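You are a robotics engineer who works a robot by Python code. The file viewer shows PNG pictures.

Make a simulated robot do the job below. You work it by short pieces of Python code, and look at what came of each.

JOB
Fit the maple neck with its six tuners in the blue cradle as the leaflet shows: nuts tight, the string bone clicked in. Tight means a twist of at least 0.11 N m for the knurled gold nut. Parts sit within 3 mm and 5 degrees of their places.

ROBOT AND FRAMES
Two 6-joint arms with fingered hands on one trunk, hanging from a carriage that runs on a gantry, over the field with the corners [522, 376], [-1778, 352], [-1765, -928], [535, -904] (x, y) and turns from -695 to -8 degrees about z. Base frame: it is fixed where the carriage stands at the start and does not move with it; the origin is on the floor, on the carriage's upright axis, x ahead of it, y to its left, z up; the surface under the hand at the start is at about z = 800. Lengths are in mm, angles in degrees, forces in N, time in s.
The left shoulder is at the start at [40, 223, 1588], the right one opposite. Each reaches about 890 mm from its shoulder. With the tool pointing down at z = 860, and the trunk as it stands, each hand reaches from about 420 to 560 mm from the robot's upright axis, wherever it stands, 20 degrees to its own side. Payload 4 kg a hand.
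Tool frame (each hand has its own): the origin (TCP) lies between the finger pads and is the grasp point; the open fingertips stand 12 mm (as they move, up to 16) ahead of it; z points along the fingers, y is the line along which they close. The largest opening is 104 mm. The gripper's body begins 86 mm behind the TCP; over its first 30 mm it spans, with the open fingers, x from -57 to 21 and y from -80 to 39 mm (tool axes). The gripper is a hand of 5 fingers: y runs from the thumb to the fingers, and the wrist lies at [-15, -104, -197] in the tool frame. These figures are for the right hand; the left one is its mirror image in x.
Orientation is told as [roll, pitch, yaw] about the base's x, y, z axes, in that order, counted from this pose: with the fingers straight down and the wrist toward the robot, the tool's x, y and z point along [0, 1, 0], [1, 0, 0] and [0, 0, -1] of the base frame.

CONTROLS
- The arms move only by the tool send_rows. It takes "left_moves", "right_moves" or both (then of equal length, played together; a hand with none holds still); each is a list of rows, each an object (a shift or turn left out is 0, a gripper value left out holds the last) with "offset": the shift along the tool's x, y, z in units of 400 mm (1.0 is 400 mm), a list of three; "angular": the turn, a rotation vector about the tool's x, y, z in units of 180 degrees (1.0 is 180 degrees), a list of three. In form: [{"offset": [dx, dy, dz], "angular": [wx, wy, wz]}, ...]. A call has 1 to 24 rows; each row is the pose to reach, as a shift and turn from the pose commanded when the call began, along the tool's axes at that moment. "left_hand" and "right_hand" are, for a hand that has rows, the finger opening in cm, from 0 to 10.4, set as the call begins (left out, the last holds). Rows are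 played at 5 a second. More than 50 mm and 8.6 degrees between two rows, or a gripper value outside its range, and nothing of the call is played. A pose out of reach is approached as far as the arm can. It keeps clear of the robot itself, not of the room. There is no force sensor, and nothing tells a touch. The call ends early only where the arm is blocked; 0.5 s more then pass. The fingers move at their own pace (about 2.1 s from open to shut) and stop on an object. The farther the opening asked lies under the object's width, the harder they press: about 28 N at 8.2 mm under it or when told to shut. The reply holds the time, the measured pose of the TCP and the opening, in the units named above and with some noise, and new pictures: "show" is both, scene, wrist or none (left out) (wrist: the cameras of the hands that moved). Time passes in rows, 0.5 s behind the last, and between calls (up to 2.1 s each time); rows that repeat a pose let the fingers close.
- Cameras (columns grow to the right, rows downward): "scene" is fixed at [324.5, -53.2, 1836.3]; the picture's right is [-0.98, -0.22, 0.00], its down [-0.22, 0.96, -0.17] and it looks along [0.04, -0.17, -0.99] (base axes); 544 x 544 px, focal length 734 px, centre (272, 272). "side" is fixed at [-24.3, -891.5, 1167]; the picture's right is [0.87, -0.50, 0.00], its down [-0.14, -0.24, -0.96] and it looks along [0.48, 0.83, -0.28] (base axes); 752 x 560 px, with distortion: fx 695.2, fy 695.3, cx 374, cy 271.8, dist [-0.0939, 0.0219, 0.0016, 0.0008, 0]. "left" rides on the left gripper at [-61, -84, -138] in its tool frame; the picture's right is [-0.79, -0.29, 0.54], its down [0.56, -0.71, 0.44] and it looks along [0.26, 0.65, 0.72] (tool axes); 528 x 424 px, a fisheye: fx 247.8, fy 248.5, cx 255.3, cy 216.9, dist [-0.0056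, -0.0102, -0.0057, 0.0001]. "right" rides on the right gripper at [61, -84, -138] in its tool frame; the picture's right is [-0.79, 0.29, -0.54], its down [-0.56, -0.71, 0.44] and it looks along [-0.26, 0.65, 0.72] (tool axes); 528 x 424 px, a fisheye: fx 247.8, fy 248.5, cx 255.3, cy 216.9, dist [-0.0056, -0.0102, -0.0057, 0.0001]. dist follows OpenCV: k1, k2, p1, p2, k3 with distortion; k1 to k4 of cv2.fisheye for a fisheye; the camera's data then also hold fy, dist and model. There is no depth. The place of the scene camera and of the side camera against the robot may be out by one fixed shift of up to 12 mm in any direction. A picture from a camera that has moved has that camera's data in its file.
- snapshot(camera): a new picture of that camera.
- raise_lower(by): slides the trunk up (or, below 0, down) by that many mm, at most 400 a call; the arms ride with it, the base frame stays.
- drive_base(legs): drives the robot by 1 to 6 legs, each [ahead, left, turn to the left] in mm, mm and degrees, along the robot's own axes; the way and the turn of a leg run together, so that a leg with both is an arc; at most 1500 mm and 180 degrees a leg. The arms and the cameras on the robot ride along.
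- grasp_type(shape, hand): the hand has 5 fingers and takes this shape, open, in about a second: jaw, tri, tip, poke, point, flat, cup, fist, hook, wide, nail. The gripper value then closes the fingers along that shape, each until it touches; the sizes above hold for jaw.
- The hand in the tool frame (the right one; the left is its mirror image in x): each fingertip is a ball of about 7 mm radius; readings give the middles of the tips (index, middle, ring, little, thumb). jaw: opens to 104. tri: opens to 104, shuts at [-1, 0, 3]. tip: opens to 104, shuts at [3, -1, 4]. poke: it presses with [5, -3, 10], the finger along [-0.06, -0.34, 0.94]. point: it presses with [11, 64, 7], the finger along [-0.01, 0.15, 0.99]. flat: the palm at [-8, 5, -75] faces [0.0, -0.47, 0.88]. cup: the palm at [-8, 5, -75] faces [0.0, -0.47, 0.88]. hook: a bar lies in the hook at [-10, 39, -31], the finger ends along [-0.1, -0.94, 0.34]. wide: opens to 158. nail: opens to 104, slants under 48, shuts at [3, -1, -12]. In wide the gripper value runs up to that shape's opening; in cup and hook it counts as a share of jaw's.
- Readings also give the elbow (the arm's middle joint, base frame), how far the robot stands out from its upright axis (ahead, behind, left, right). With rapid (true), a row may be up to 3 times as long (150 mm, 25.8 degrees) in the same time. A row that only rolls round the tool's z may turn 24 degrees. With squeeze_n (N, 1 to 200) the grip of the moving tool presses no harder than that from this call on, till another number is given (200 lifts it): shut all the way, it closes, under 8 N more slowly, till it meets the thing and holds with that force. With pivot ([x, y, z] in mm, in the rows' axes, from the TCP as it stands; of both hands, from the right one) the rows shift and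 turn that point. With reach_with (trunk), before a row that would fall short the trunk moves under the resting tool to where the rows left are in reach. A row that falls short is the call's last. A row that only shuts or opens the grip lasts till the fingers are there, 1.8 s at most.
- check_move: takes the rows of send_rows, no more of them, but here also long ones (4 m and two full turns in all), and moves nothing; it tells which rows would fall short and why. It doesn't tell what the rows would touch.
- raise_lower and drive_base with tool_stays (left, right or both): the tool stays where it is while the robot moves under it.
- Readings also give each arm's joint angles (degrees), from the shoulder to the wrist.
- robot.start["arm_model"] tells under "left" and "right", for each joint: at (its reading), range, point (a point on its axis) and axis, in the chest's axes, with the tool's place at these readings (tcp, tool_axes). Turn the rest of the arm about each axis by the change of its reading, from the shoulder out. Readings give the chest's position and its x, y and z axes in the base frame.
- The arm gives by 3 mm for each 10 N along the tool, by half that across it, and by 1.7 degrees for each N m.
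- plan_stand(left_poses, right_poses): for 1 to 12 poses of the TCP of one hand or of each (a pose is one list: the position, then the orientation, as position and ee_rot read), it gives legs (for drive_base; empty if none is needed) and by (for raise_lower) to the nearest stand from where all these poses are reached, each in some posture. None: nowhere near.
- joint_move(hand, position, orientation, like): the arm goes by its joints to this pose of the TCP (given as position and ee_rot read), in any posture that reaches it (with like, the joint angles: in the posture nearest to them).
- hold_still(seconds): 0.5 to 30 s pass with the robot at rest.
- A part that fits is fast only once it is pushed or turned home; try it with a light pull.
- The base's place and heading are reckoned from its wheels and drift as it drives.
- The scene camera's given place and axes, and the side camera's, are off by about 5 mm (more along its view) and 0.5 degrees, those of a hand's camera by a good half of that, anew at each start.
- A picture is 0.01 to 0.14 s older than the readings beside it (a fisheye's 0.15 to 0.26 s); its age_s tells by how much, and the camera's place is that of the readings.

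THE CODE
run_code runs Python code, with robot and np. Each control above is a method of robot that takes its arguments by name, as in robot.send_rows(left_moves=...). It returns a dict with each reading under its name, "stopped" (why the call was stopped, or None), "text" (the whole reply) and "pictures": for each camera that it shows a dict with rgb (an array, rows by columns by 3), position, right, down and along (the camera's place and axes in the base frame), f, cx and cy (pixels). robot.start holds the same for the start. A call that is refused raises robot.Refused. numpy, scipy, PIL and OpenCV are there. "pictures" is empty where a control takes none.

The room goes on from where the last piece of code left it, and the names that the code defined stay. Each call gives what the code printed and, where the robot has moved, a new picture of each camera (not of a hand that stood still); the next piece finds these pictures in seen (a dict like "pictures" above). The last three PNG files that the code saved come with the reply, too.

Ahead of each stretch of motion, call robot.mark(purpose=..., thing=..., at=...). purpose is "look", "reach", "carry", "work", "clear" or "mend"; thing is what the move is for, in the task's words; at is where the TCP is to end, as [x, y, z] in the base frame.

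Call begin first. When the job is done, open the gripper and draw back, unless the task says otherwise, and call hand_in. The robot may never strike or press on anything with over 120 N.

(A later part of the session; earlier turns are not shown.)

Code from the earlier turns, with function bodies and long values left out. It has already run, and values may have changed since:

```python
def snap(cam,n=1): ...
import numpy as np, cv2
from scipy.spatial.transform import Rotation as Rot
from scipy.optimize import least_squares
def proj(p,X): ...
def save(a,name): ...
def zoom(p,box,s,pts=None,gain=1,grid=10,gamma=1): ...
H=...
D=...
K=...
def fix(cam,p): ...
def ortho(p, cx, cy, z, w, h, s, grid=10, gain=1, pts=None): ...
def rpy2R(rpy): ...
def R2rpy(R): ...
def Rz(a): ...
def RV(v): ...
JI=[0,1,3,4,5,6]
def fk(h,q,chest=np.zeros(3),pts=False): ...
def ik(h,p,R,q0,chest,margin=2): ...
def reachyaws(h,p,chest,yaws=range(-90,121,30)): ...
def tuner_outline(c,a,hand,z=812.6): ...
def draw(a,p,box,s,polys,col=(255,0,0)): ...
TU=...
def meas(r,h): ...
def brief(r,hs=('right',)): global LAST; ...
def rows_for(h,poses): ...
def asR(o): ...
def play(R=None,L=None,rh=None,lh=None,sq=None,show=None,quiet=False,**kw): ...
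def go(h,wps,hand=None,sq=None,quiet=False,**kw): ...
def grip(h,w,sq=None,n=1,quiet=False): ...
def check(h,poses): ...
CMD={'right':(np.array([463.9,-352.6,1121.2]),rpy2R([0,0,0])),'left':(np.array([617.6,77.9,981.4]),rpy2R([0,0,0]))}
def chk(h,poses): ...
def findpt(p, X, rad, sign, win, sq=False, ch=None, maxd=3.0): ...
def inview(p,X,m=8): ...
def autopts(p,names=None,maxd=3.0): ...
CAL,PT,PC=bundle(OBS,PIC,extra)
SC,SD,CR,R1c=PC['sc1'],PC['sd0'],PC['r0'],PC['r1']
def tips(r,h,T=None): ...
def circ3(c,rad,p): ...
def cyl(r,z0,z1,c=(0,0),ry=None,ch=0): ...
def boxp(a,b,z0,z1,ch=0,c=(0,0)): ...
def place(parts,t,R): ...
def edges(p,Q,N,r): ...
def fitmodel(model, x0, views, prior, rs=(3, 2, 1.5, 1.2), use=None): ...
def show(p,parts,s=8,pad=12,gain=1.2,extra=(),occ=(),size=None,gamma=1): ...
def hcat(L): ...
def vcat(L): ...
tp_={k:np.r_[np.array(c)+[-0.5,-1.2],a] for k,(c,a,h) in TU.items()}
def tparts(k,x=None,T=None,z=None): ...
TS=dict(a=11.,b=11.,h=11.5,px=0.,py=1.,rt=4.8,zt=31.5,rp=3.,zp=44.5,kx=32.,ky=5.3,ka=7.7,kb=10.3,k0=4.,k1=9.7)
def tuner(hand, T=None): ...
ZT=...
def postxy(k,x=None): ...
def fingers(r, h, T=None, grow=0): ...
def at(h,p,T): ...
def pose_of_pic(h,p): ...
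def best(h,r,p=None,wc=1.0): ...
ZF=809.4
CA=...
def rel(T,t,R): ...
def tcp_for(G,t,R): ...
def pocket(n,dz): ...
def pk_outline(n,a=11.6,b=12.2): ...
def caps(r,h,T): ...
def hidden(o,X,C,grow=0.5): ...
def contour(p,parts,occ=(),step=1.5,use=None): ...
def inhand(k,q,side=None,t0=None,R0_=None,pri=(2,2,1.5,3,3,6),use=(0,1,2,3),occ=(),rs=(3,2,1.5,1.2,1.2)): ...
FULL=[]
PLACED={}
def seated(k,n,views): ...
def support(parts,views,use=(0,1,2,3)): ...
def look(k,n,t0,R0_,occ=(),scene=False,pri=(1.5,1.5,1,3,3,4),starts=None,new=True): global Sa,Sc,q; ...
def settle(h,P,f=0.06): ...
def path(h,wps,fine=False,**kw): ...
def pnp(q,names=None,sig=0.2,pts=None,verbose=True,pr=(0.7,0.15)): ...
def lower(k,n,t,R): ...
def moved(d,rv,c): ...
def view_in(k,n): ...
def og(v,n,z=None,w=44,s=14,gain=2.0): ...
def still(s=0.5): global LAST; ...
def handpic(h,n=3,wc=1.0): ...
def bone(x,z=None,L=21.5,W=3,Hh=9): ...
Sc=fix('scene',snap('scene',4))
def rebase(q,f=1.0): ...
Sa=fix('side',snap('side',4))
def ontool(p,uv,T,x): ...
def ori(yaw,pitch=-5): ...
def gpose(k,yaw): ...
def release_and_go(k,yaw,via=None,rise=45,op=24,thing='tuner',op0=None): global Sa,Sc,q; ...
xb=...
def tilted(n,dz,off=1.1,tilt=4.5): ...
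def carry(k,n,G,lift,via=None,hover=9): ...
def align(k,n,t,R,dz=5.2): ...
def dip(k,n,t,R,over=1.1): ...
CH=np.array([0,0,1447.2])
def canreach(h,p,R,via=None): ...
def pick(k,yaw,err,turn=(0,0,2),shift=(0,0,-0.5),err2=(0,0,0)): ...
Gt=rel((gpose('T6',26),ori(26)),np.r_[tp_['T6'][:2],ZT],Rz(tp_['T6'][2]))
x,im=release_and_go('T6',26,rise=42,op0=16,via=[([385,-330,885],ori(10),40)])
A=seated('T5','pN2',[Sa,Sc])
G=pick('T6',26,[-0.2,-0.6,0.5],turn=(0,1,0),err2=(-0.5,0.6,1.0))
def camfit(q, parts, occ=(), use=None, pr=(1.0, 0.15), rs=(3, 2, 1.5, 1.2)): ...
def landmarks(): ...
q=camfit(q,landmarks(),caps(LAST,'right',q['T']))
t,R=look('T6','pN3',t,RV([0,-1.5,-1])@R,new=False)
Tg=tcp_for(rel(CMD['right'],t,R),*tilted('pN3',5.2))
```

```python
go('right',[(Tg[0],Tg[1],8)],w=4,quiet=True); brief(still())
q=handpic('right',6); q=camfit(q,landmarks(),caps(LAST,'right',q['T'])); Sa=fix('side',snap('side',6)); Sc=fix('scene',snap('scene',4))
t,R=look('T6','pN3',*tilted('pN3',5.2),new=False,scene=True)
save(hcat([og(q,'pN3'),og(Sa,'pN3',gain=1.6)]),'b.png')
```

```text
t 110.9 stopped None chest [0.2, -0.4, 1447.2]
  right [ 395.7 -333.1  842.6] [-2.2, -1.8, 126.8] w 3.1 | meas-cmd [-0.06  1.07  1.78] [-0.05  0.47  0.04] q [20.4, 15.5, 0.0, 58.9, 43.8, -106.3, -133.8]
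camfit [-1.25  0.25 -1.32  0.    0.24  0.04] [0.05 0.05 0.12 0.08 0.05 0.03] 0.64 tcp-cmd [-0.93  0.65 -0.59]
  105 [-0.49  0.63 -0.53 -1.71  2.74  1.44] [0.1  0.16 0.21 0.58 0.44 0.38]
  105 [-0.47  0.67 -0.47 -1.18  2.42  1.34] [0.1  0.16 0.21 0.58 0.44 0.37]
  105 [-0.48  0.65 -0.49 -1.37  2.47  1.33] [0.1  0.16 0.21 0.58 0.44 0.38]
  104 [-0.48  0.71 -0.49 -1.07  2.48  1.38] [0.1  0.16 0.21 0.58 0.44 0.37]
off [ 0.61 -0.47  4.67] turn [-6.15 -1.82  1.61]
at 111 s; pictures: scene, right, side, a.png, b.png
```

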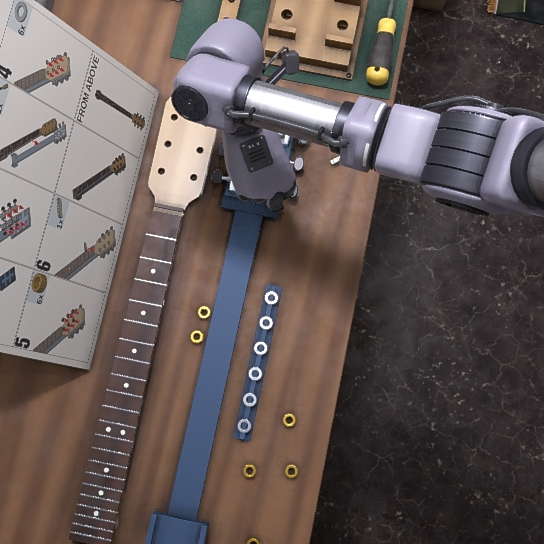

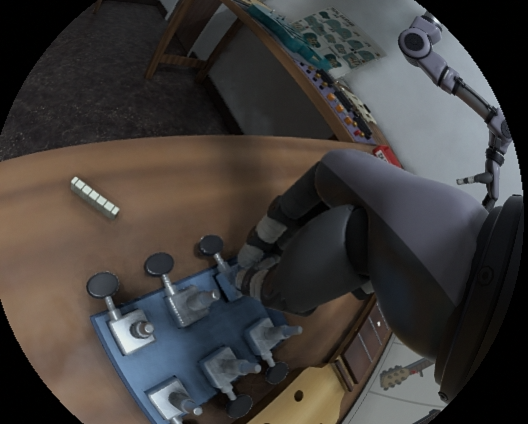

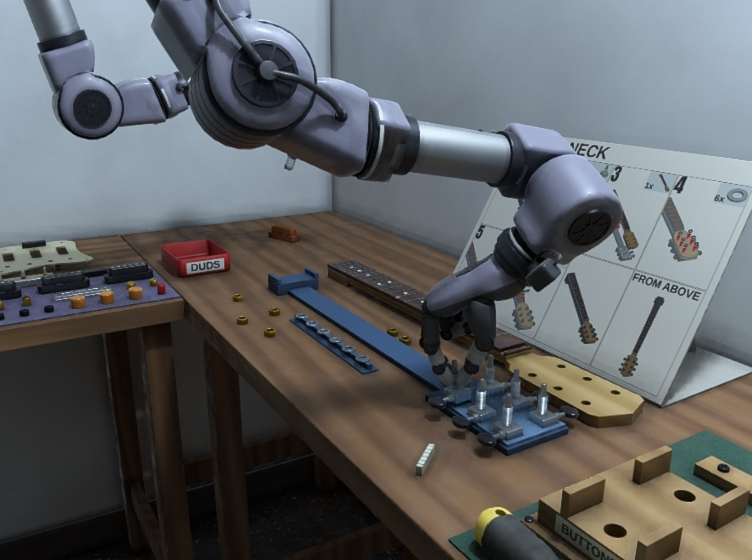

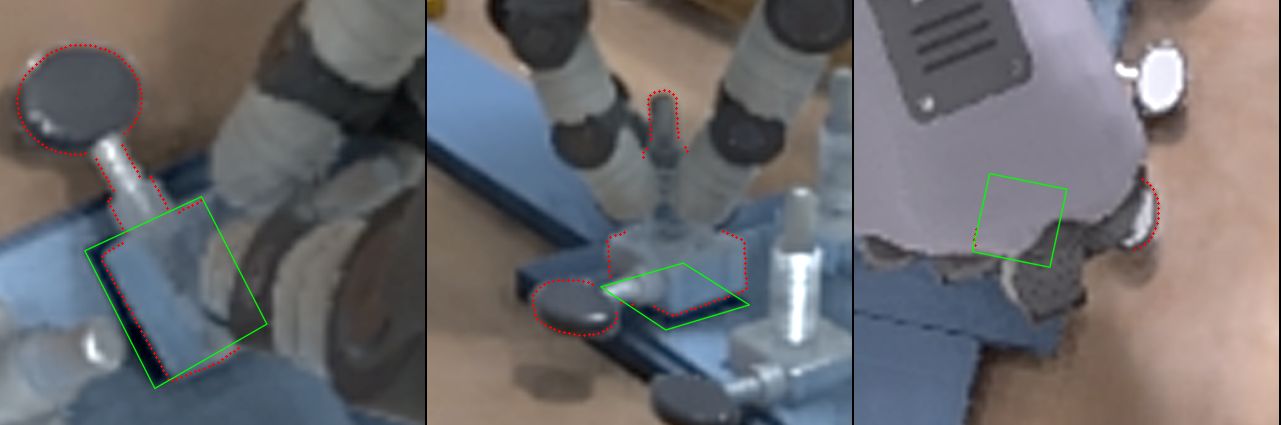

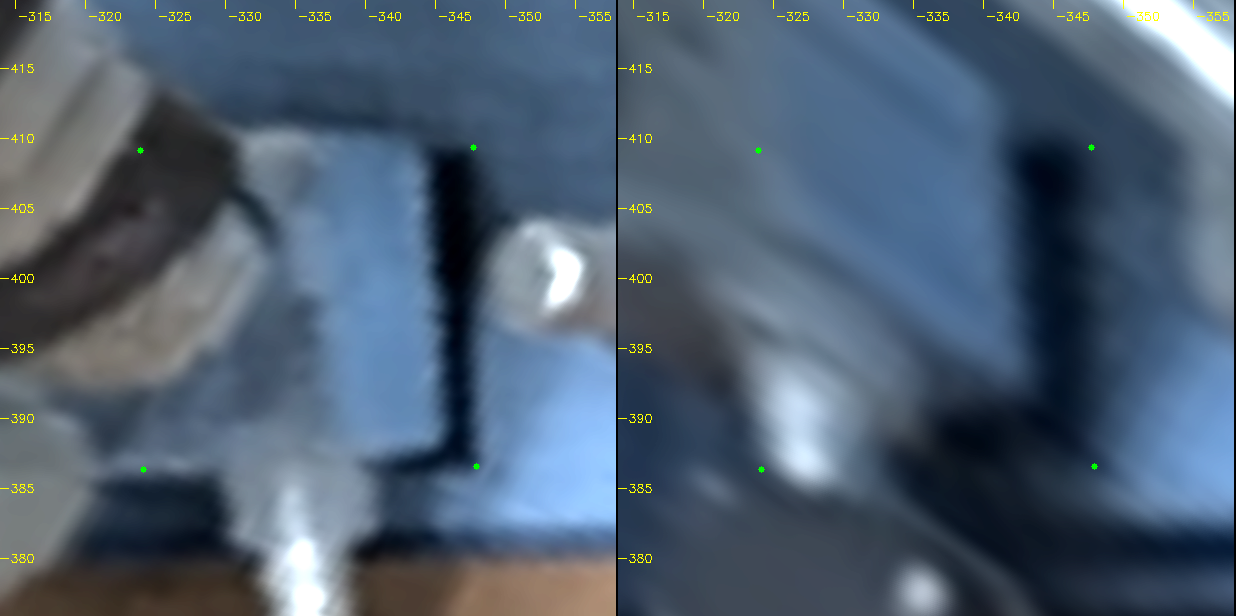

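```python
def view_in(k,n):
    q=handpic('right',4); q=camfit(q,landmarks(),caps(LAST,'right',q['T'])); Sa=fix('side',snap('side',4)); tt,RR=pocket(n,0); parts=place(tuner(TU[k][2]),tt,RR)
    save(hcat([show(v,parts,7,size=85,occ=caps(LAST,'right',q['T']),gamma=0.7) for v in(q,Sa)]),'a.png')
dip('T6','pN3',t+[0.2,0,0],RV([0.4,-0.7,0])@R)
```

```text
t 113.3 stopped None chest [0.3, -0.4, 1447.2]
  right [ 396.2 -335.8  836.9] [-3.7, -7.7, 125.1] w 2.3 | meas-cmd [0.25 0.33 0.86] [-0.15  0.21 -0.18] q [25.8, 16.9, 0.0, 46.8, 48.2, -105.5, -138.2]
camfit [-1.38  1.64 -0.92 -0.27  0.2  -0.08] [0.05 0.05 0.1  0.08 0.04 0.04] 0.64 tcp-cmd [-1.17  1.53 -0.82]
at 113 s; pictures: scene, right, side, a.png
```

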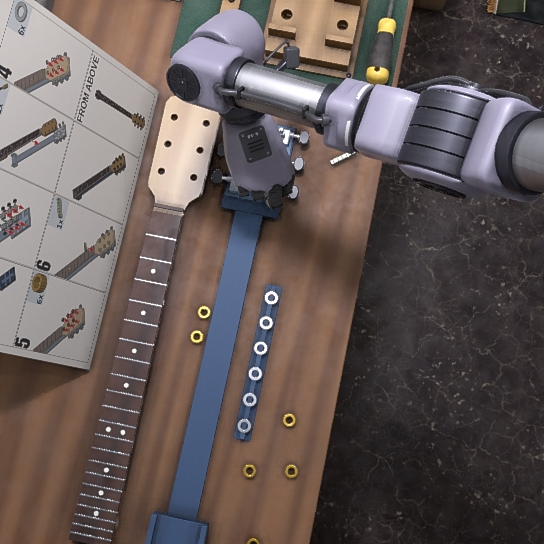

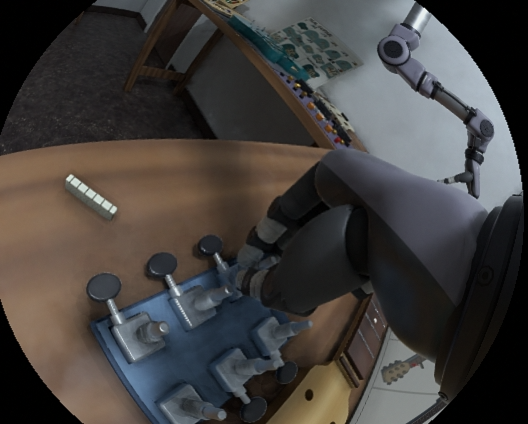

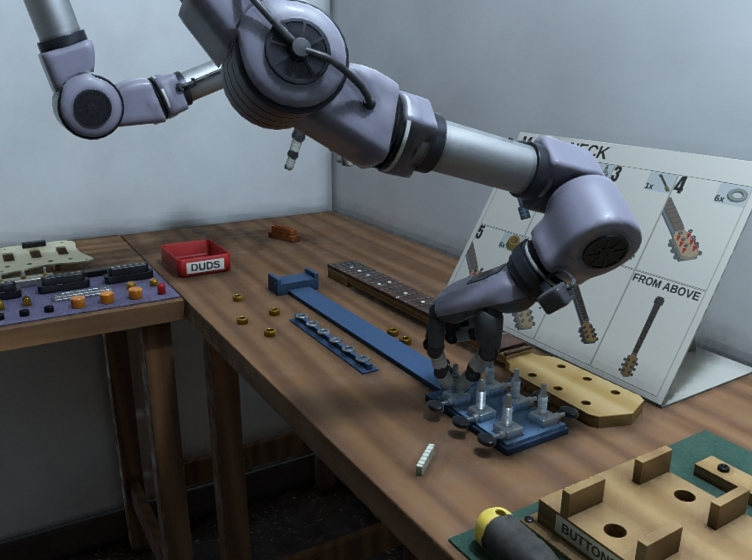

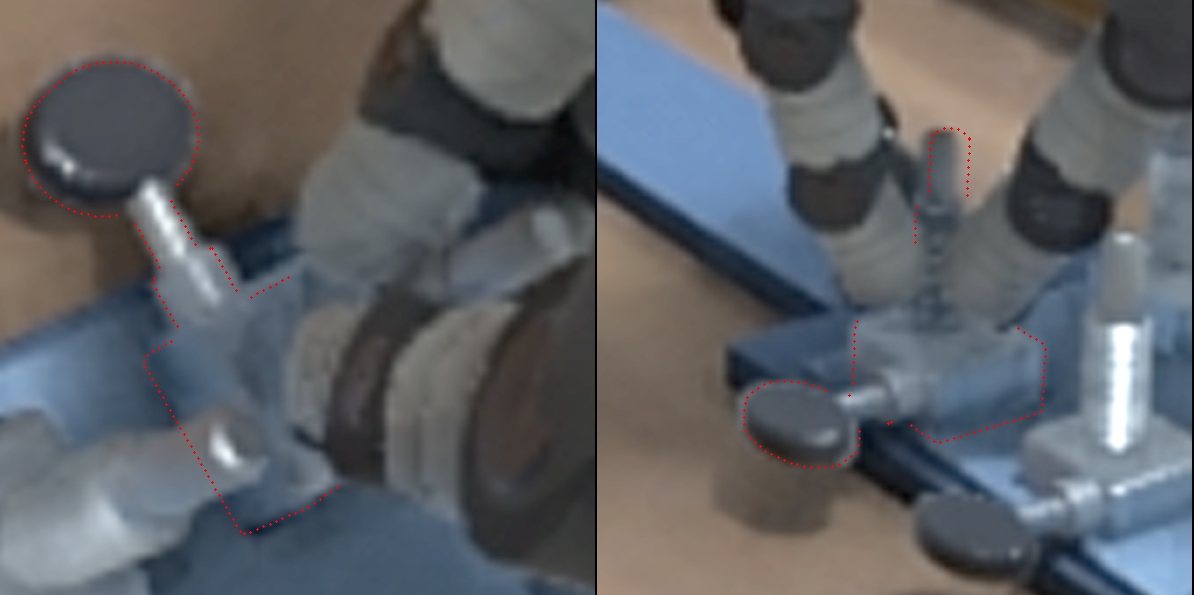

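```python
FULL.append('pN3'); PLACED['T6']=place(tuner('L'),*pocket('pN3',0))
L1c=PC['l1']; SD2=fix('side',snap('side',10))
hc=np.mean([PT[k] for k in H],0); dd=np.array([PT[k] for k in('d3','d5','d7','d9','d15','d17','d19')])
NA=np.degrees(np.arctan2(-(dd[:,0]-hc[0]),dd[:,1]-hc[1])); print(hc,NA)
save(vcat([ortho(SC,530,-130,826,700,90,2,grid=50),ortho(L1c,475,140,826,160,200,5,grid=20,gain=1.2)]),'a.png')
save(vcat([zoom(SD2,(260,255,400,310),9,gamma=0.7),zoom(SD,(440,315,580,385),9,gamma=0.6)]),'b.png')
```

```text
[ 535.56 -374.22  814.82] [1.02 0.99 1.01 1.02 1.02 1.02 1.02]
at 113 s; pictures: a.png, b.png
```

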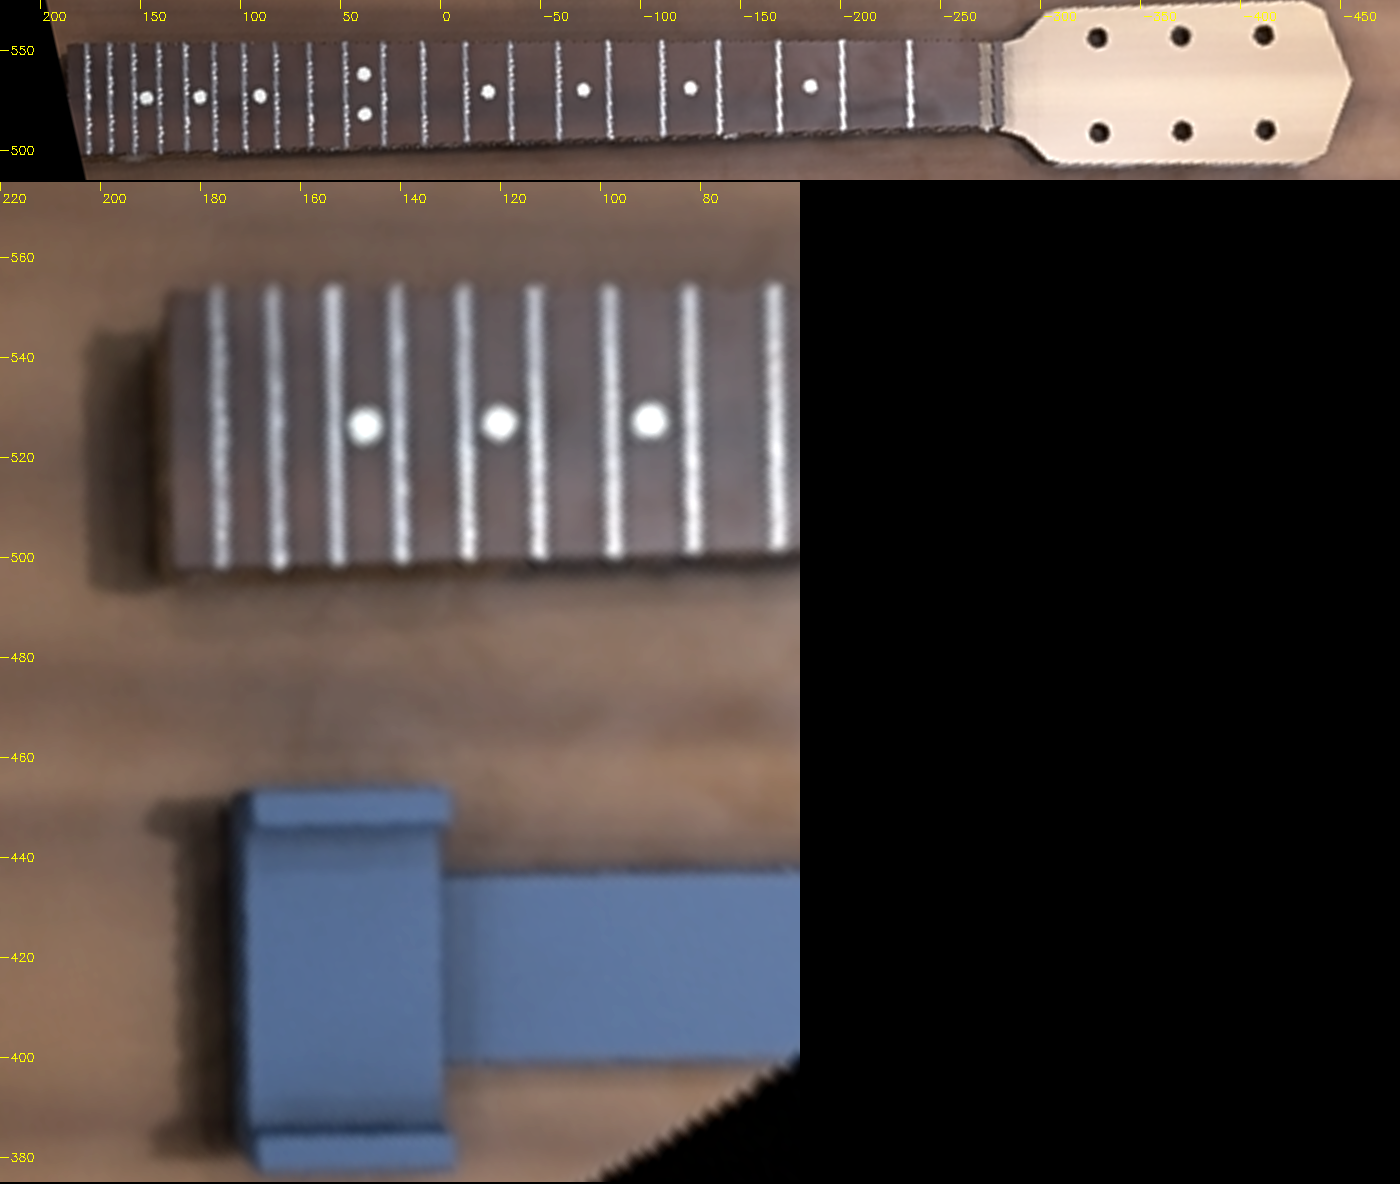

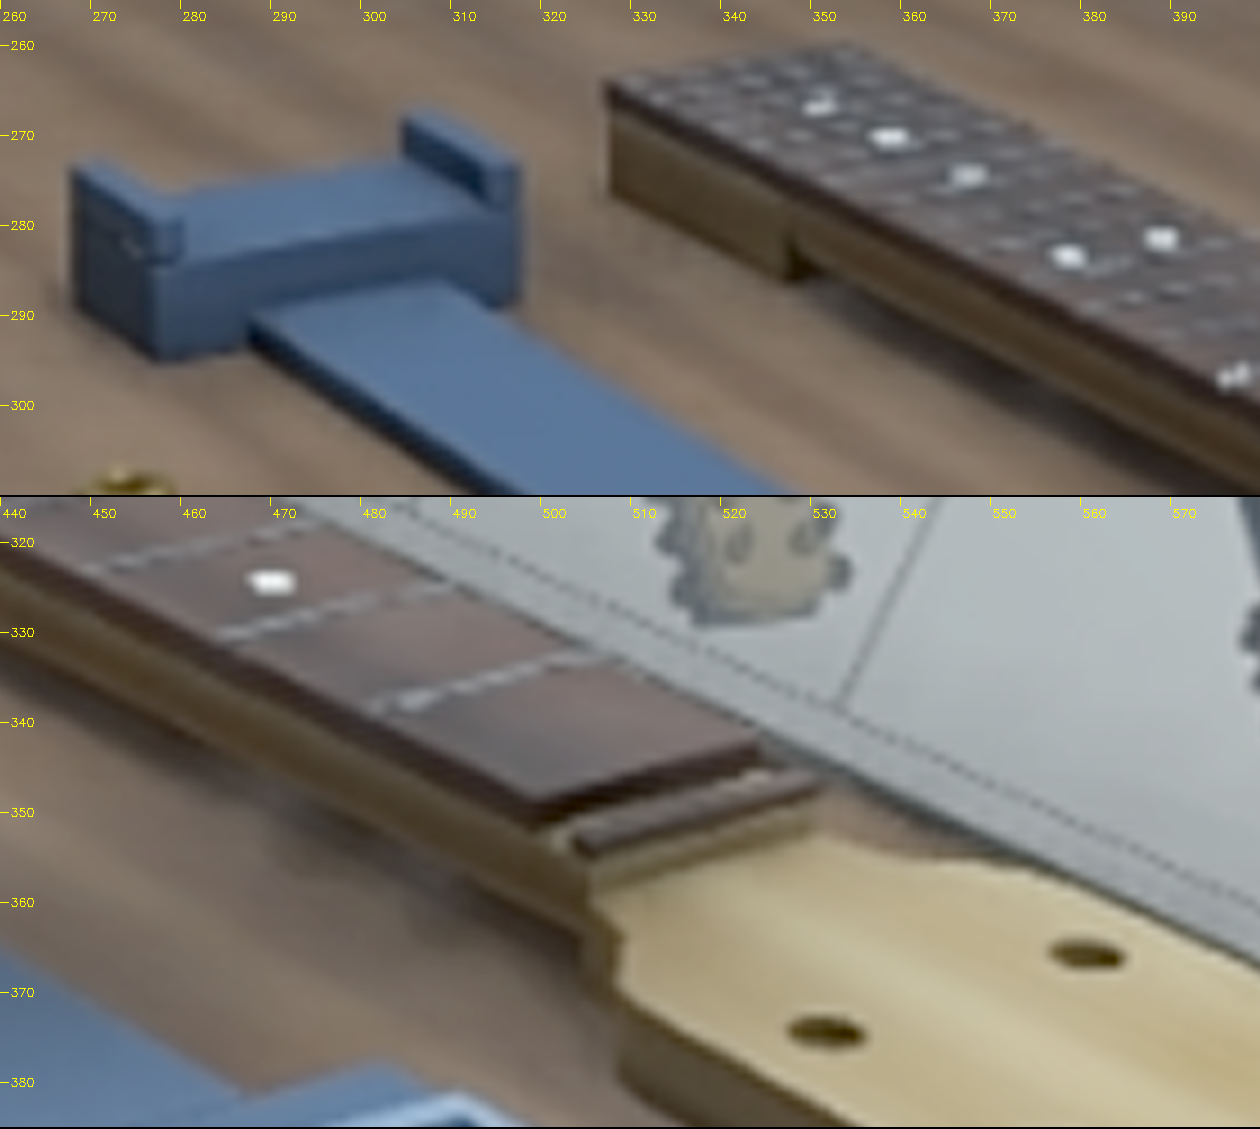

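```python
qL=np.array(LAST['left_joint angles']); print(meas(LAST,'left')[0],CMD['left'][0])
for y,roll in((168,0),(168,-8),(168,-14)):
    R_=rpy2R([roll,0,1])
    for p in([526,y,822],[526,y,890],[417,y,890],[417,y,842]):
        qq,e=ik('left',np.array(p,float),R_,qL,CH); print(roll,p,qq[JI],round(e,1))
    print(robot.check_move(left_moves=rows_for('left',[(np.array(p,float),R_) for p in([526,y,890],[526,y,822],[526,y,890],[417,y,890],[417,y,842])]))['text'].split('\n')[0][:260])
for p in([533,-240,822],[533,-240,890],[421,-240,890],[421,-240,842]):
    qq,e=ik('right',np.array(p,float),rpy2R([0,0,1]),[0,0,0,90,0,-40,0],CH); print(p,qq[JI],round(e,1))
```

```text
[531.3 280.  992.3] [531.1 280.7 993.4]
0 [526, 168, 822] [  9.35 -11.97  65.44 -18.09 -38.62   9.5 ] 0.0
0 [526, 168, 890] [  7.09 -14.39  81.5  -16.65 -51.92   3.95] 0.0
0 [417, 168, 890] [-11.   -19.24 100.76 -16.95 -52.21  -3.19] 0.0
0 [417, 168, 842] [-10.05 -16.39  90.84 -17.01 -43.76   1.09] 0.0
left hand would fall short: row 1, 2, 3, 4, 5 (row 1: the arm would meet the robot's body; short by 29.0 mm and 0.0 degrees; the last pose is in reach with the trunk moved by 100.0 mm; with reach_with the robot looks for a place from which the rows are in reac
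-8 [526, 168, 822] [  9.14  -9.07  68.25  -3.45 -40.22   3.99] 0.0
-8 [526, 168, 890] [  6.85 -10.86  83.9   -4.46 -53.58   2.79] 0.0
-8 [417, 168, 890] [-11.11 -14.52 103.07  -4.76 -54.88  -2.46] 0.0
-8 [417, 168, 842] [-10.15 -12.37  93.34  -3.63 -46.14  -0.94] 0.0
left hand would fall short: row 4, 5 (row 4: the arm would meet the robot's body; short by 61.0 mm and 0.0 degrees; the last pose is in reach with the trunk moved by 50.0 mm; with reach_with the robot looks for a place from which the rows are in reach)
-14 [526, 168, 822] [  9.16  -6.61  69.38   7.19 -41.2    0.73] 0.0
-14 [526, 168, 890] [  6.69  -7.97  84.93   4.56 -54.23   2.53] 0.0
-14 [417, 168, 890] [-11.26 -10.63 104.05   4.24 -55.86  -1.09] 0.0
-14 [417, 168, 842] [-10.2   -9.02  94.35   6.08 -47.21  -1.52] 0.0
every row is in reach
[533, -240, 822] [ 10.48  -3.33  67.05  -3.67 -40.57   0.5 ] 0.0
[533, -240, 890] [  8.19  -3.99  82.93  -3.58 -54.13  -0.63] 0.0
[421, -240, 890] [-10.37  -5.41 103.08  -3.71 -55.69  -2.69] 0.0
[421, -240, 842] [ -9.47  -4.61  93.25  -3.53 -46.78  -1.73] 0.0
at 113 s; pictures: scene, side
```

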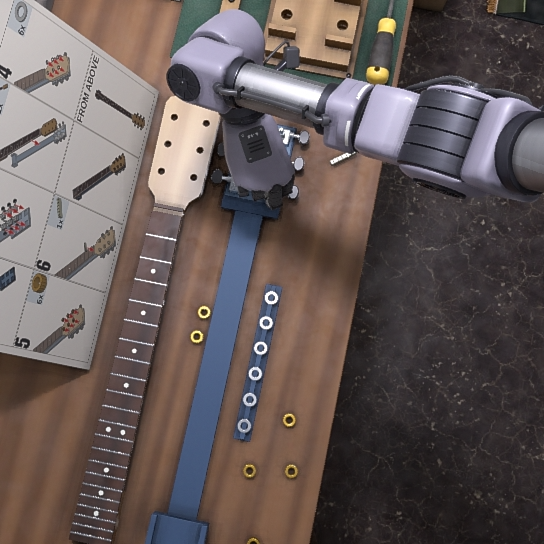

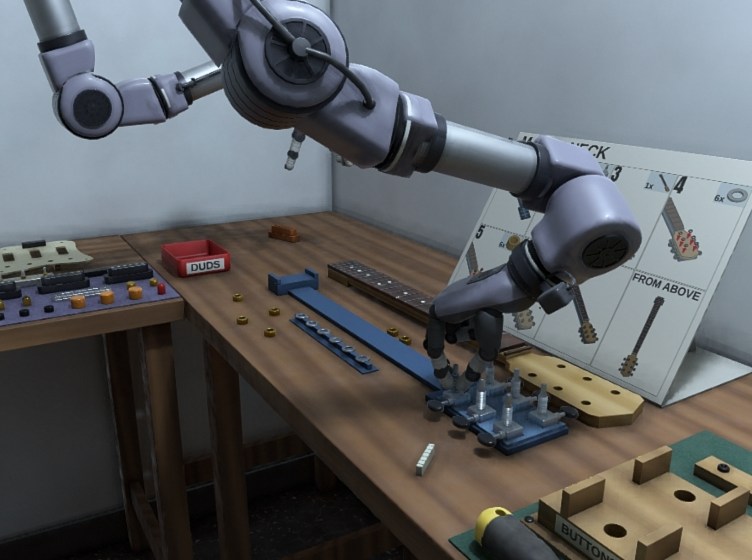

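```python
NA0=1.015
def neckpt(s,z=0,c=None,a=None):
    c=hc if c is None else c; a=NA0 if a is None else a
    return np.r_[c[:2],z]+Rz(a)@[0,s,0]
SR,SL=138.,541.
RR_=rpy2R([0,-1,NA0]); RL_=rpy2R([-14,-1,NA0])
gR=neckpt(SR,818.6)-RR_@[0,0,3.5]; gL=neckpt(SL,818.8)-RL_@[0,0,3.5]; print(gR,gL)
p0,Rc=CMD['right']
PR=path('right',[(p0+[0,0,46],RV([0,0,-6])@Rc,22),(gR+[0,0,60],RR_,40),(gR+[0,0,28],RR_,16)])
PL=path('left',[(gL+[0,10,75],RL_,40),(gL+[0,0,28],RL_,16)],n=len(PR)-3)
print(len(PR),chk('right',PR),chk('left',PL))
robot.mark(purpose='clear',thing='tuner',at=(p0+[0,0,46]).tolist())
grip('right',17,sq=10,quiet=True); play(R=PR[:3],quiet=True)
robot.mark(purpose='reach',thing='maple neck',at=gR.tolist())
LAST=robot.grasp_type(shape='tri',hand='left')
r=play(R=settle('right',PR[3:]),L=settle('left',PL),rh=64,lh=76)
print(r['right_fingertips'],r['left_fingertips'])
qr=pnp(handpic('right'),names=['h','d']); ql=pnp(handpic('left'),names=['d']); Sa=fix('side',snap('side',6)); Sc=fix('scene',snap('scene',6))
print(qr['T'][0]-gR,ql['T'][0]-gL)
al=sum(PLACED.values(),[])
save(hcat([show(Sa,al,5,pad=5,gamma=0.8),show(Sc,al,6,pad=5,gain=0.9)]),'a.png')
```

```text
[ 533.05 -236.24  822.1 ] [525.9  167.54 822.2 ]
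20 every row is in reach every row is in reach
t 121.0 stopped None chest [0.2, -0.5, 1447.2]
  right [ 533.3 -237.3  849.2] [0.1, -1.2, 1.0] w 62.0 | meas-cmd [ 0.25 -1.06 -0.9 ] [ 0.1  -0.2  -0.01] q [8.4, -4.1, 0.0, 74.9, -4.0, -45.1, 0.0]
  left [526.1 166.1 848.9] [-13.9, -1.0, 0.8] w 74.6 | meas-cmd [ 0.2  -1.44 -1.3 ] [ 0.1   0.   -0.21] q [7.4, -7.4, 0.0, 76.4, 5.9, -45.4, 1.1]
[[8.6, 38.0, 4.4], [-10.0, 38.4, 3.6], [-26.1, -6.3, -56.5], [-42.5, -10.0, -61.9], [-0.2, -40.6, 3.3]] [[-10.1, 45.2, 3.9], [11.2, 44.8, 4.6], [26.2, -6.6, -55.2], [41.2, -9.9, -60.8], [0.0, -45.9, 3.1]]
pnp 9 [-0.13  0.79 -0.89  0.07 -0.06 -0.01] rms 0.07 tcp-cmd [-0.34  0.55 -1.51]
pnp 8 [ 0.48  0.82  0.15  0.08 -0.01  0.03] rms 0.07 tcp-cmd [ 0.89 -0.37 -1.1 ]
[-0.34  0.55 26.49] [ 0.89 -0.37 26.9 ]
at 121 s; pictures: scene, right, left, side, a.png
```

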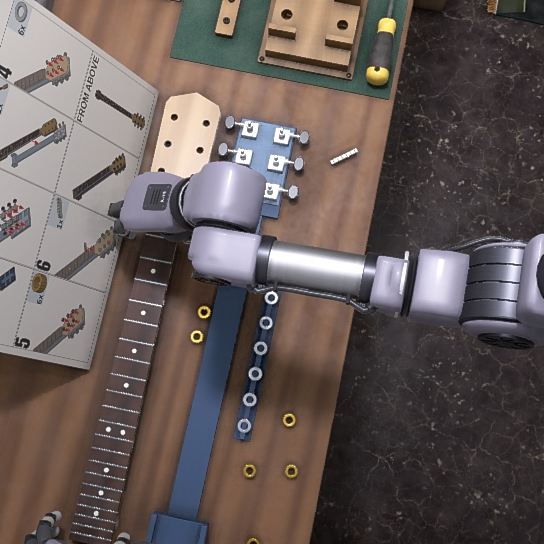

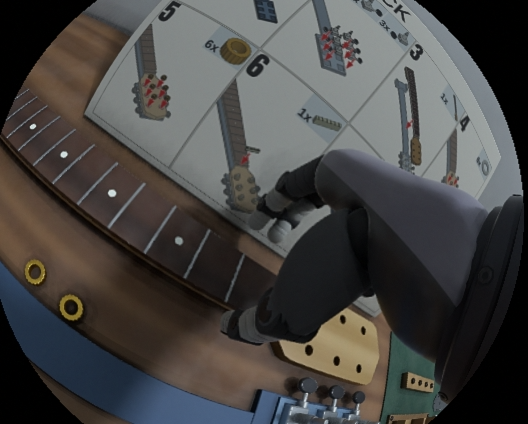

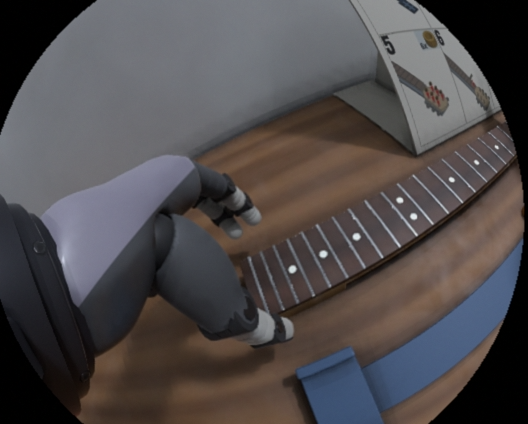

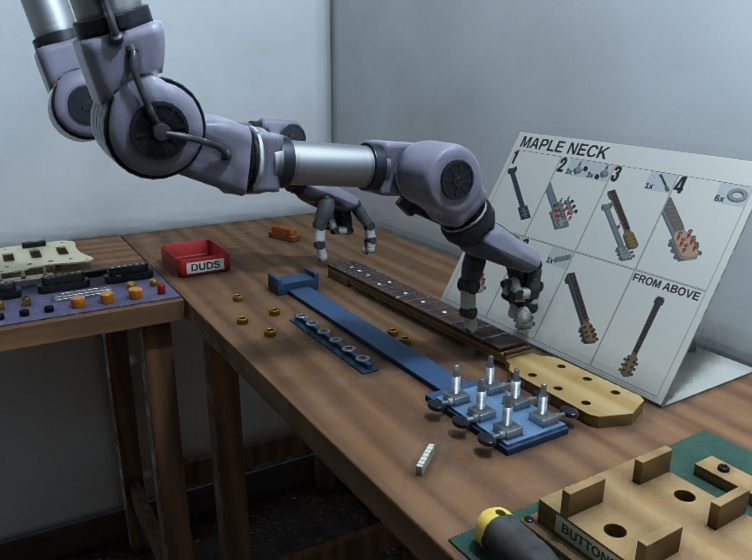

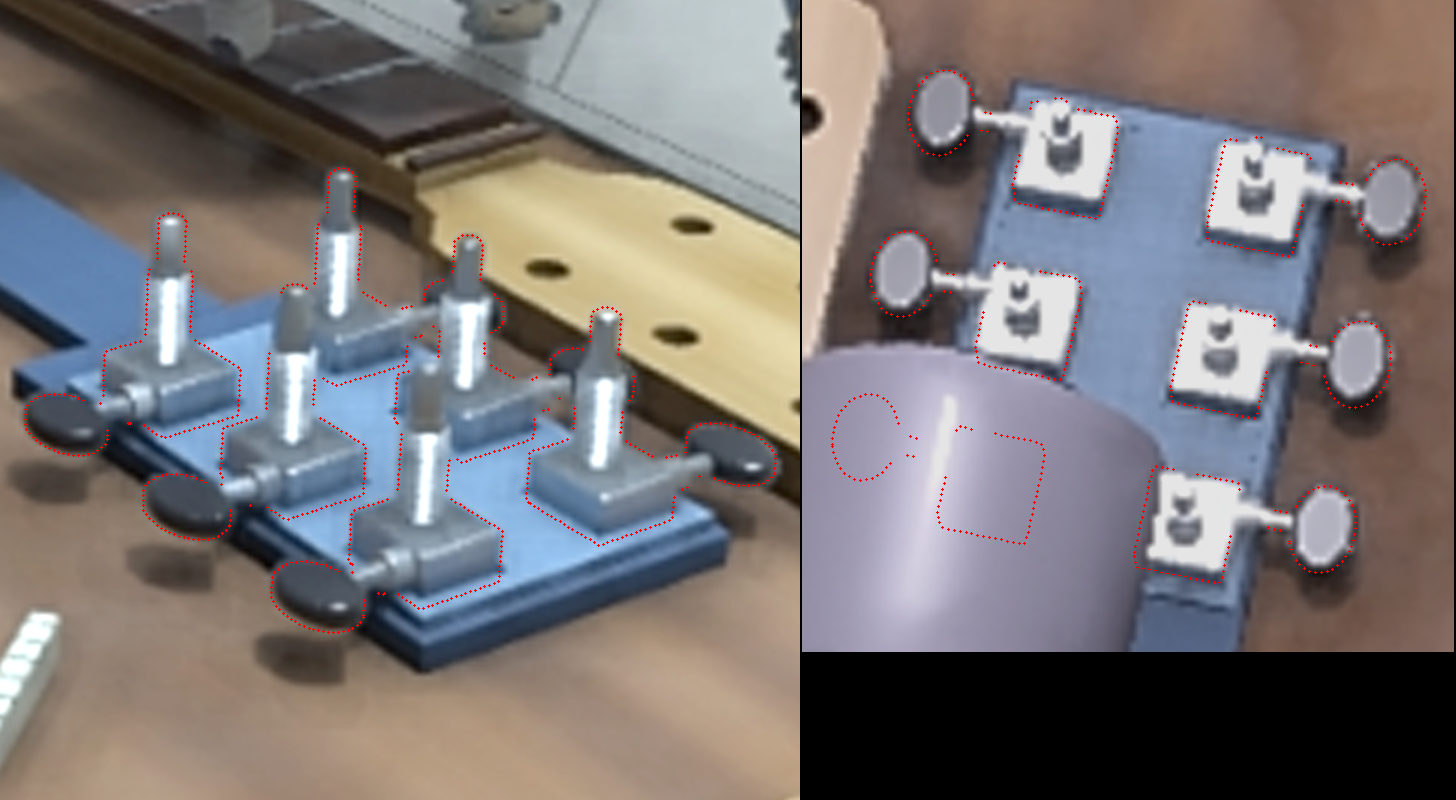

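```python
qq=handpic('right',8)
save(zoom(qq,(110,0,400,230),4.5,gain=1.5,grid=0),'b.png')
robot.mark(purpose='reach',thing='maple neck',at=gR.tolist())
gR2=gR+[0.2,0,0.8]; gL2=gL+[-0.5,0.5,0.8]
PR=path('right',[(gR2,RR_,14)]); PL=path('left',[(gL2,RL_,14)],n=len(PR))
play(R=PR,L=PL)
r=play(R=[CMD['right']],L=[CMD['left']],rh=0,lh=0,sq=20); print(r['right_fingertips'],r['left_fingertips'])
```

```text
t 121.9 stopped None chest [0.3, -0.4, 1447.2]
  right [ 534.2 -235.   824.6] [0.1, -1.3, 1.1] w 62.0 | meas-cmd [0.95 1.24 1.7 ] [ 0.11 -0.3   0.09] q [9.6, -3.9, 0.0, 68.2, -4.2, -39.7, 0.6]
  left [524.5 168.3 822. ] [-13.9, -1.2, 0.8] w 74.6 | meas-cmd [-0.9   0.26 -1.  ] [ 0.1  -0.2  -0.21] q [8.3, -6.7, 0.0, 70.4, 7.4, -40.4, 0.0]
t 123.8 stopped None chest [0.4, -0.4, 1447.2]
  right [ 534.3 -234.9  824.6] [0.1, -1.2, 1.0] w 37.6 | meas-cmd [1.05 1.34 1.7 ] [ 0.1  -0.2  -0.01] q [9.6, -3.9, 0.0, 68.2, -4.2, -39.7, 0.6]
  left [524.4 168.1 822.1] [-13.8, -1.1, 0.8] w 48.0 | meas-cmd [-1.    0.06 -0.9 ] [ 0.2  -0.1  -0.21] q [8.3, -6.7, 0.0, 70.4, 7.4, -40.4, 0.1]
[[8.0, 27.3, 4.0], [-10.1, 27.5, 3.9], [-26.0, -6.4, -60.8], [-41.6, -9.1, -66.8], [-0.3, -26.7, 3.4]] [[-8.3, 32.8, 3.9], [9.8, 32.6, 3.0], [26.0, -6.6, -60.2], [43.1, -10.3, -66.0], [0.3, -31.7, 2.3]]
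at 124 s; pictures: scene, right, left, side, b.png
```

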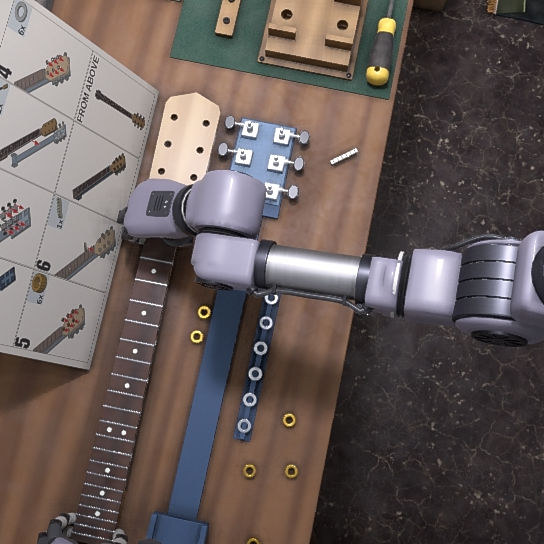

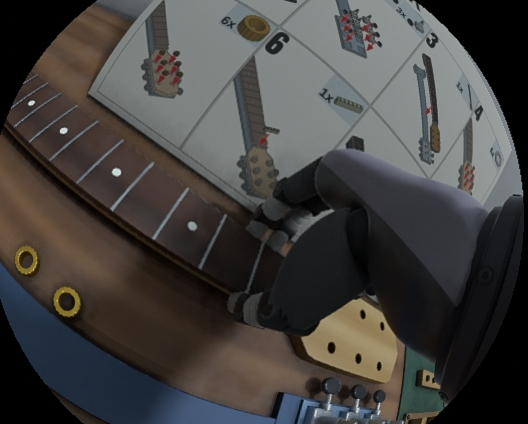

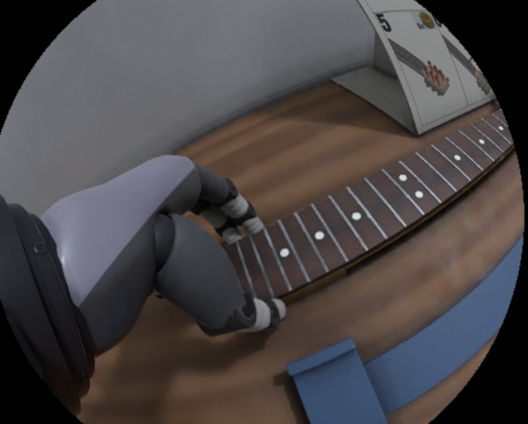

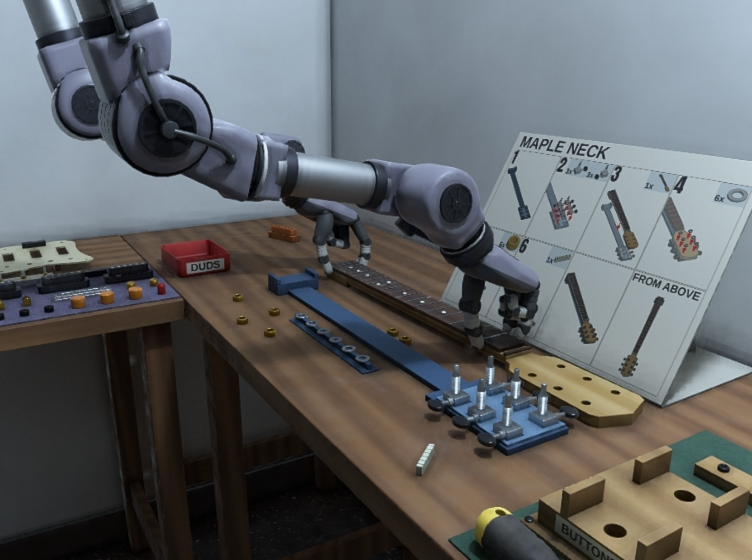

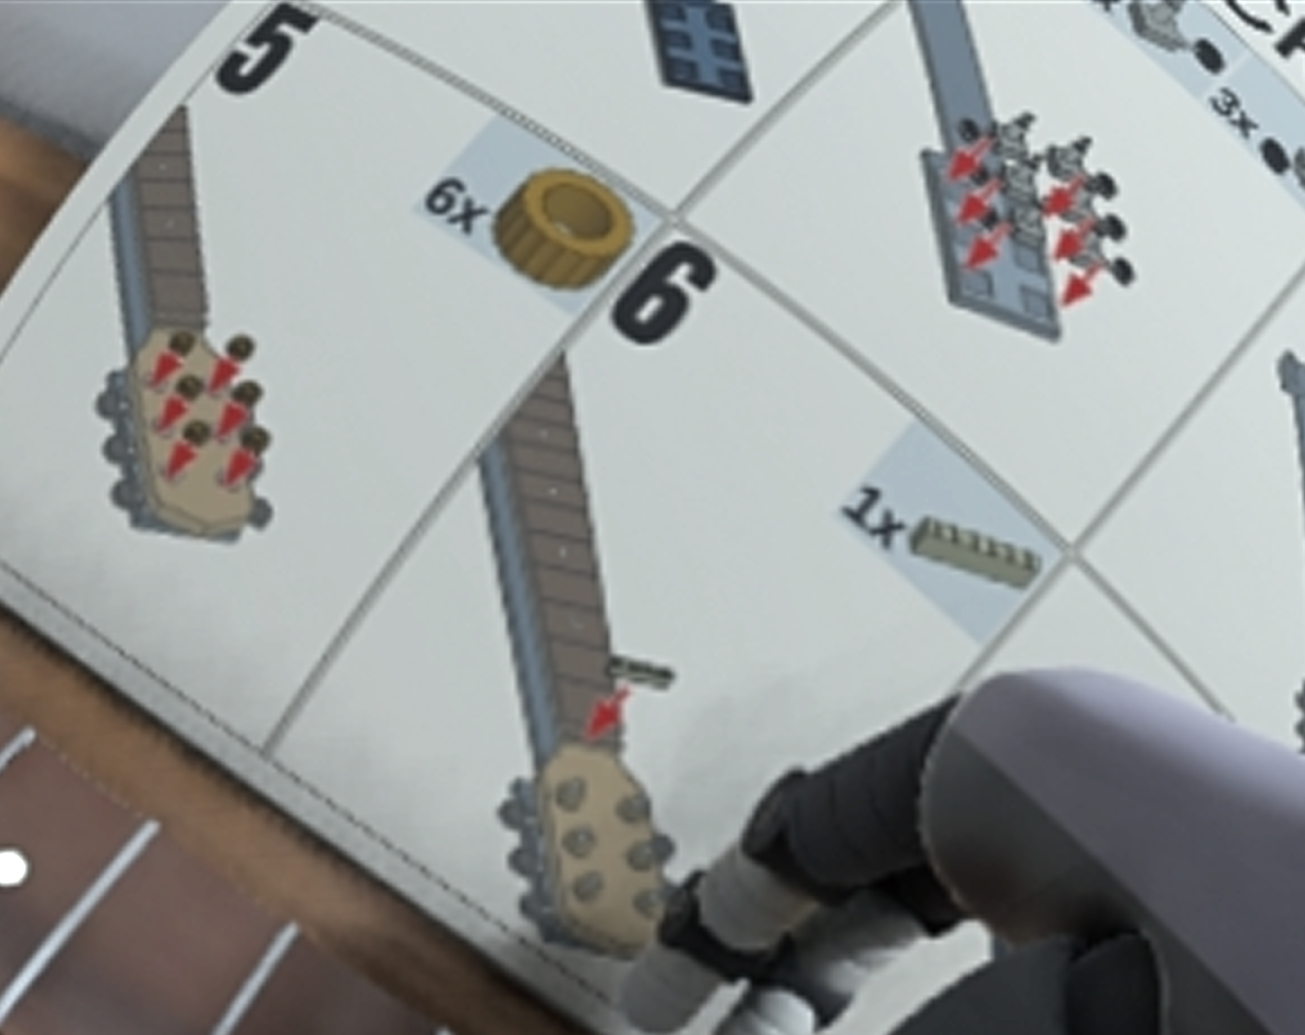

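```python
N0=(np.r_[hc[:2],ZT],Rz(NA0))
NP={n:N0[1].T@(PT[n]-N0[0]) for n in list(H)+list(D)}
def neckfit(N,views,verbose=True,maxd=4):
    for it in range(2):
        O=[]
        for v,occ in views:
            for n,X in NP.items():
                Xw=N[0]+N[1]@X
                if not inview(v,Xw): continue
                if occ and hidden(v['position'],Xw,occ,grow=6)[0]: continue
                if n[0]=='h' and not HOLES: continue
                uv=findpt(v,Xw,5.2,-1,11,maxd=maxd) if n[0]=='h' else findpt(v,Xw,3.2,1,7.5,maxd=maxd)
                if uv is not None: O.append((v,n,uv))
        TT=lambda x:(N[0]+x[:3],RV(x[3:])@N[1])
        def f(x):
            T=TT(x); return np.concatenate([(proj(v,T[0]+T[1]@NP[n])-uv)/0.15 for v,n,uv in O]+[x[:3]/4,x[3:]/[1,2,1]])
        s=least_squares(f,np.zeros(6),loss='soft_l1',f_scale=2); N=TT(s.x)
    sd_=np.sqrt(np.diag(np.linalg.inv(s.jac.T@s.jac)))
    if verbose: print([[n for v2,n,uv in O if v2 is v] for v,_ in views],'rms %.2f'%(np.sqrt(np.mean(s.fun[:-6]**2))*0.15),sd_)
    return N
HOLES=True
postc=np.mean([PT[k] for k in K],0)[:2]+Rz(CA)[:2,:2]@[0,TS['py']]
NT=(np.r_[postc,ZF+TS['h']],Rz(CA)); print(NT[0])
def nreport(N,ref=None):
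    ref=ref or NT; print('head off',N[0]-ref[0],'heel off',N[0]+N[1]@[0,525,0]-ref[0]-ref[1]@[0,525,0],'turn',np.degrees(Rot.from_matrix(N[1]@ref[1].T).as_rotvec()))
def nlook(N,ref=None):
    global Sa,Sc
    Sa=fix('side',snap('side',6)); Sc=fix('scene',snap('scene',6))
    occ=caps(LAST,'right',meas(LAST,'right'))+caps(LAST,'left',meas(LAST,'left'))
    N=neckfit(N,[(Sa,occ),(Sc,occ)]); nreport(N,ref); return N
def nmove(N,wps,v=25,nrows=None,rot_hands=True):
    # carry the neck (now at N) through poses
    G={h:(N[1].T@(CMD[h][0]-N[0]),N[1].T@CMD[h][1]) for h in CMD}
    P=path('right',wps,start=N,v=v,n=nrows)
    rows={h:[(p+R@G[h][0],R@G[h][1]) for p,R in P] for h in CMD}
    return rows,P[-1]
N=nlook(N0,N0)
robot.mark(purpose='carry',thing='maple neck',at=(NT[0]+NT[1]@[0,SR,20.5]).tolist())
rows,N=nmove(N,[(N[0]+[0,0,14],N[1],8)])
play(R=rows['right'],L=rows['left']); still()
N=nlook(N,N0); print(LAST['right_gripper_width'],LAST['left_gripper_width'])
```

```text
[ 422.32 -375.45  821.28]
[['hF1', 'hF2', 'hF3', 'hN1', 'hN2', 'hN3', 'd5', 'd7', 'd9', 'd12n', 'd12f', 'd17', 'd19'], ['hF1', 'hF2', 'hF3', 'hN1', 'hN2', 'd3', 'd5', 'd7', 'd9', 'd12n', 'd12f', 'd15', 'd17', 'd19']] rms 0.06 [0.08 0.05 0.08 0.02 0.17 0.01]
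head off [-0.07  0.04  0.05] heel off [-1.84  0.01 -0.07] turn [-0.01  0.04  0.19]
t 124.9 stopped None chest [-0.0, -0.4, 1447.1]
  right [ 531.  -237.1  838.2] [0.1, -1.2, 1.0] w 37.3 | meas-cmd [-2.25 -0.86  1.3 ] [ 0.1  -0.2  -0.01] q [8.9, -3.9, 0.0, 71.7, -4.0, -42.5, 0.3]
  left [524.3 166.9 835.6] [-13.8, -1.1, 0.8] w 47.3 | meas-cmd [-1.1  -1.14 -1.4 ] [ 0.2  -0.1  -0.21] q [7.6, -7.0, 0.0, 73.7, 6.7, -43.0, 0.5]
[['hF1', 'hF2', 'hF3', 'hN1', 'hN2', 'hN3', 'd5', 'd7', 'd9', 'd12f', 'd19'], ['hF1', 'hF2', 'hN1', 'hN2', 'd3', 'd5', 'd7', 'd9', 'd12n', 'd12f', 'd15', 'd17', 'd19']] rms 0.07 [0.09 0.05 0.08 0.02 0.18 0.01]
head off [-1.11 -0.73 12.85] heel off [-2.39 -0.75 12.86] turn [ 0.   -0.09  0.14]
37.3 47.3
at 125 s; pictures: scene, right, left, side
```

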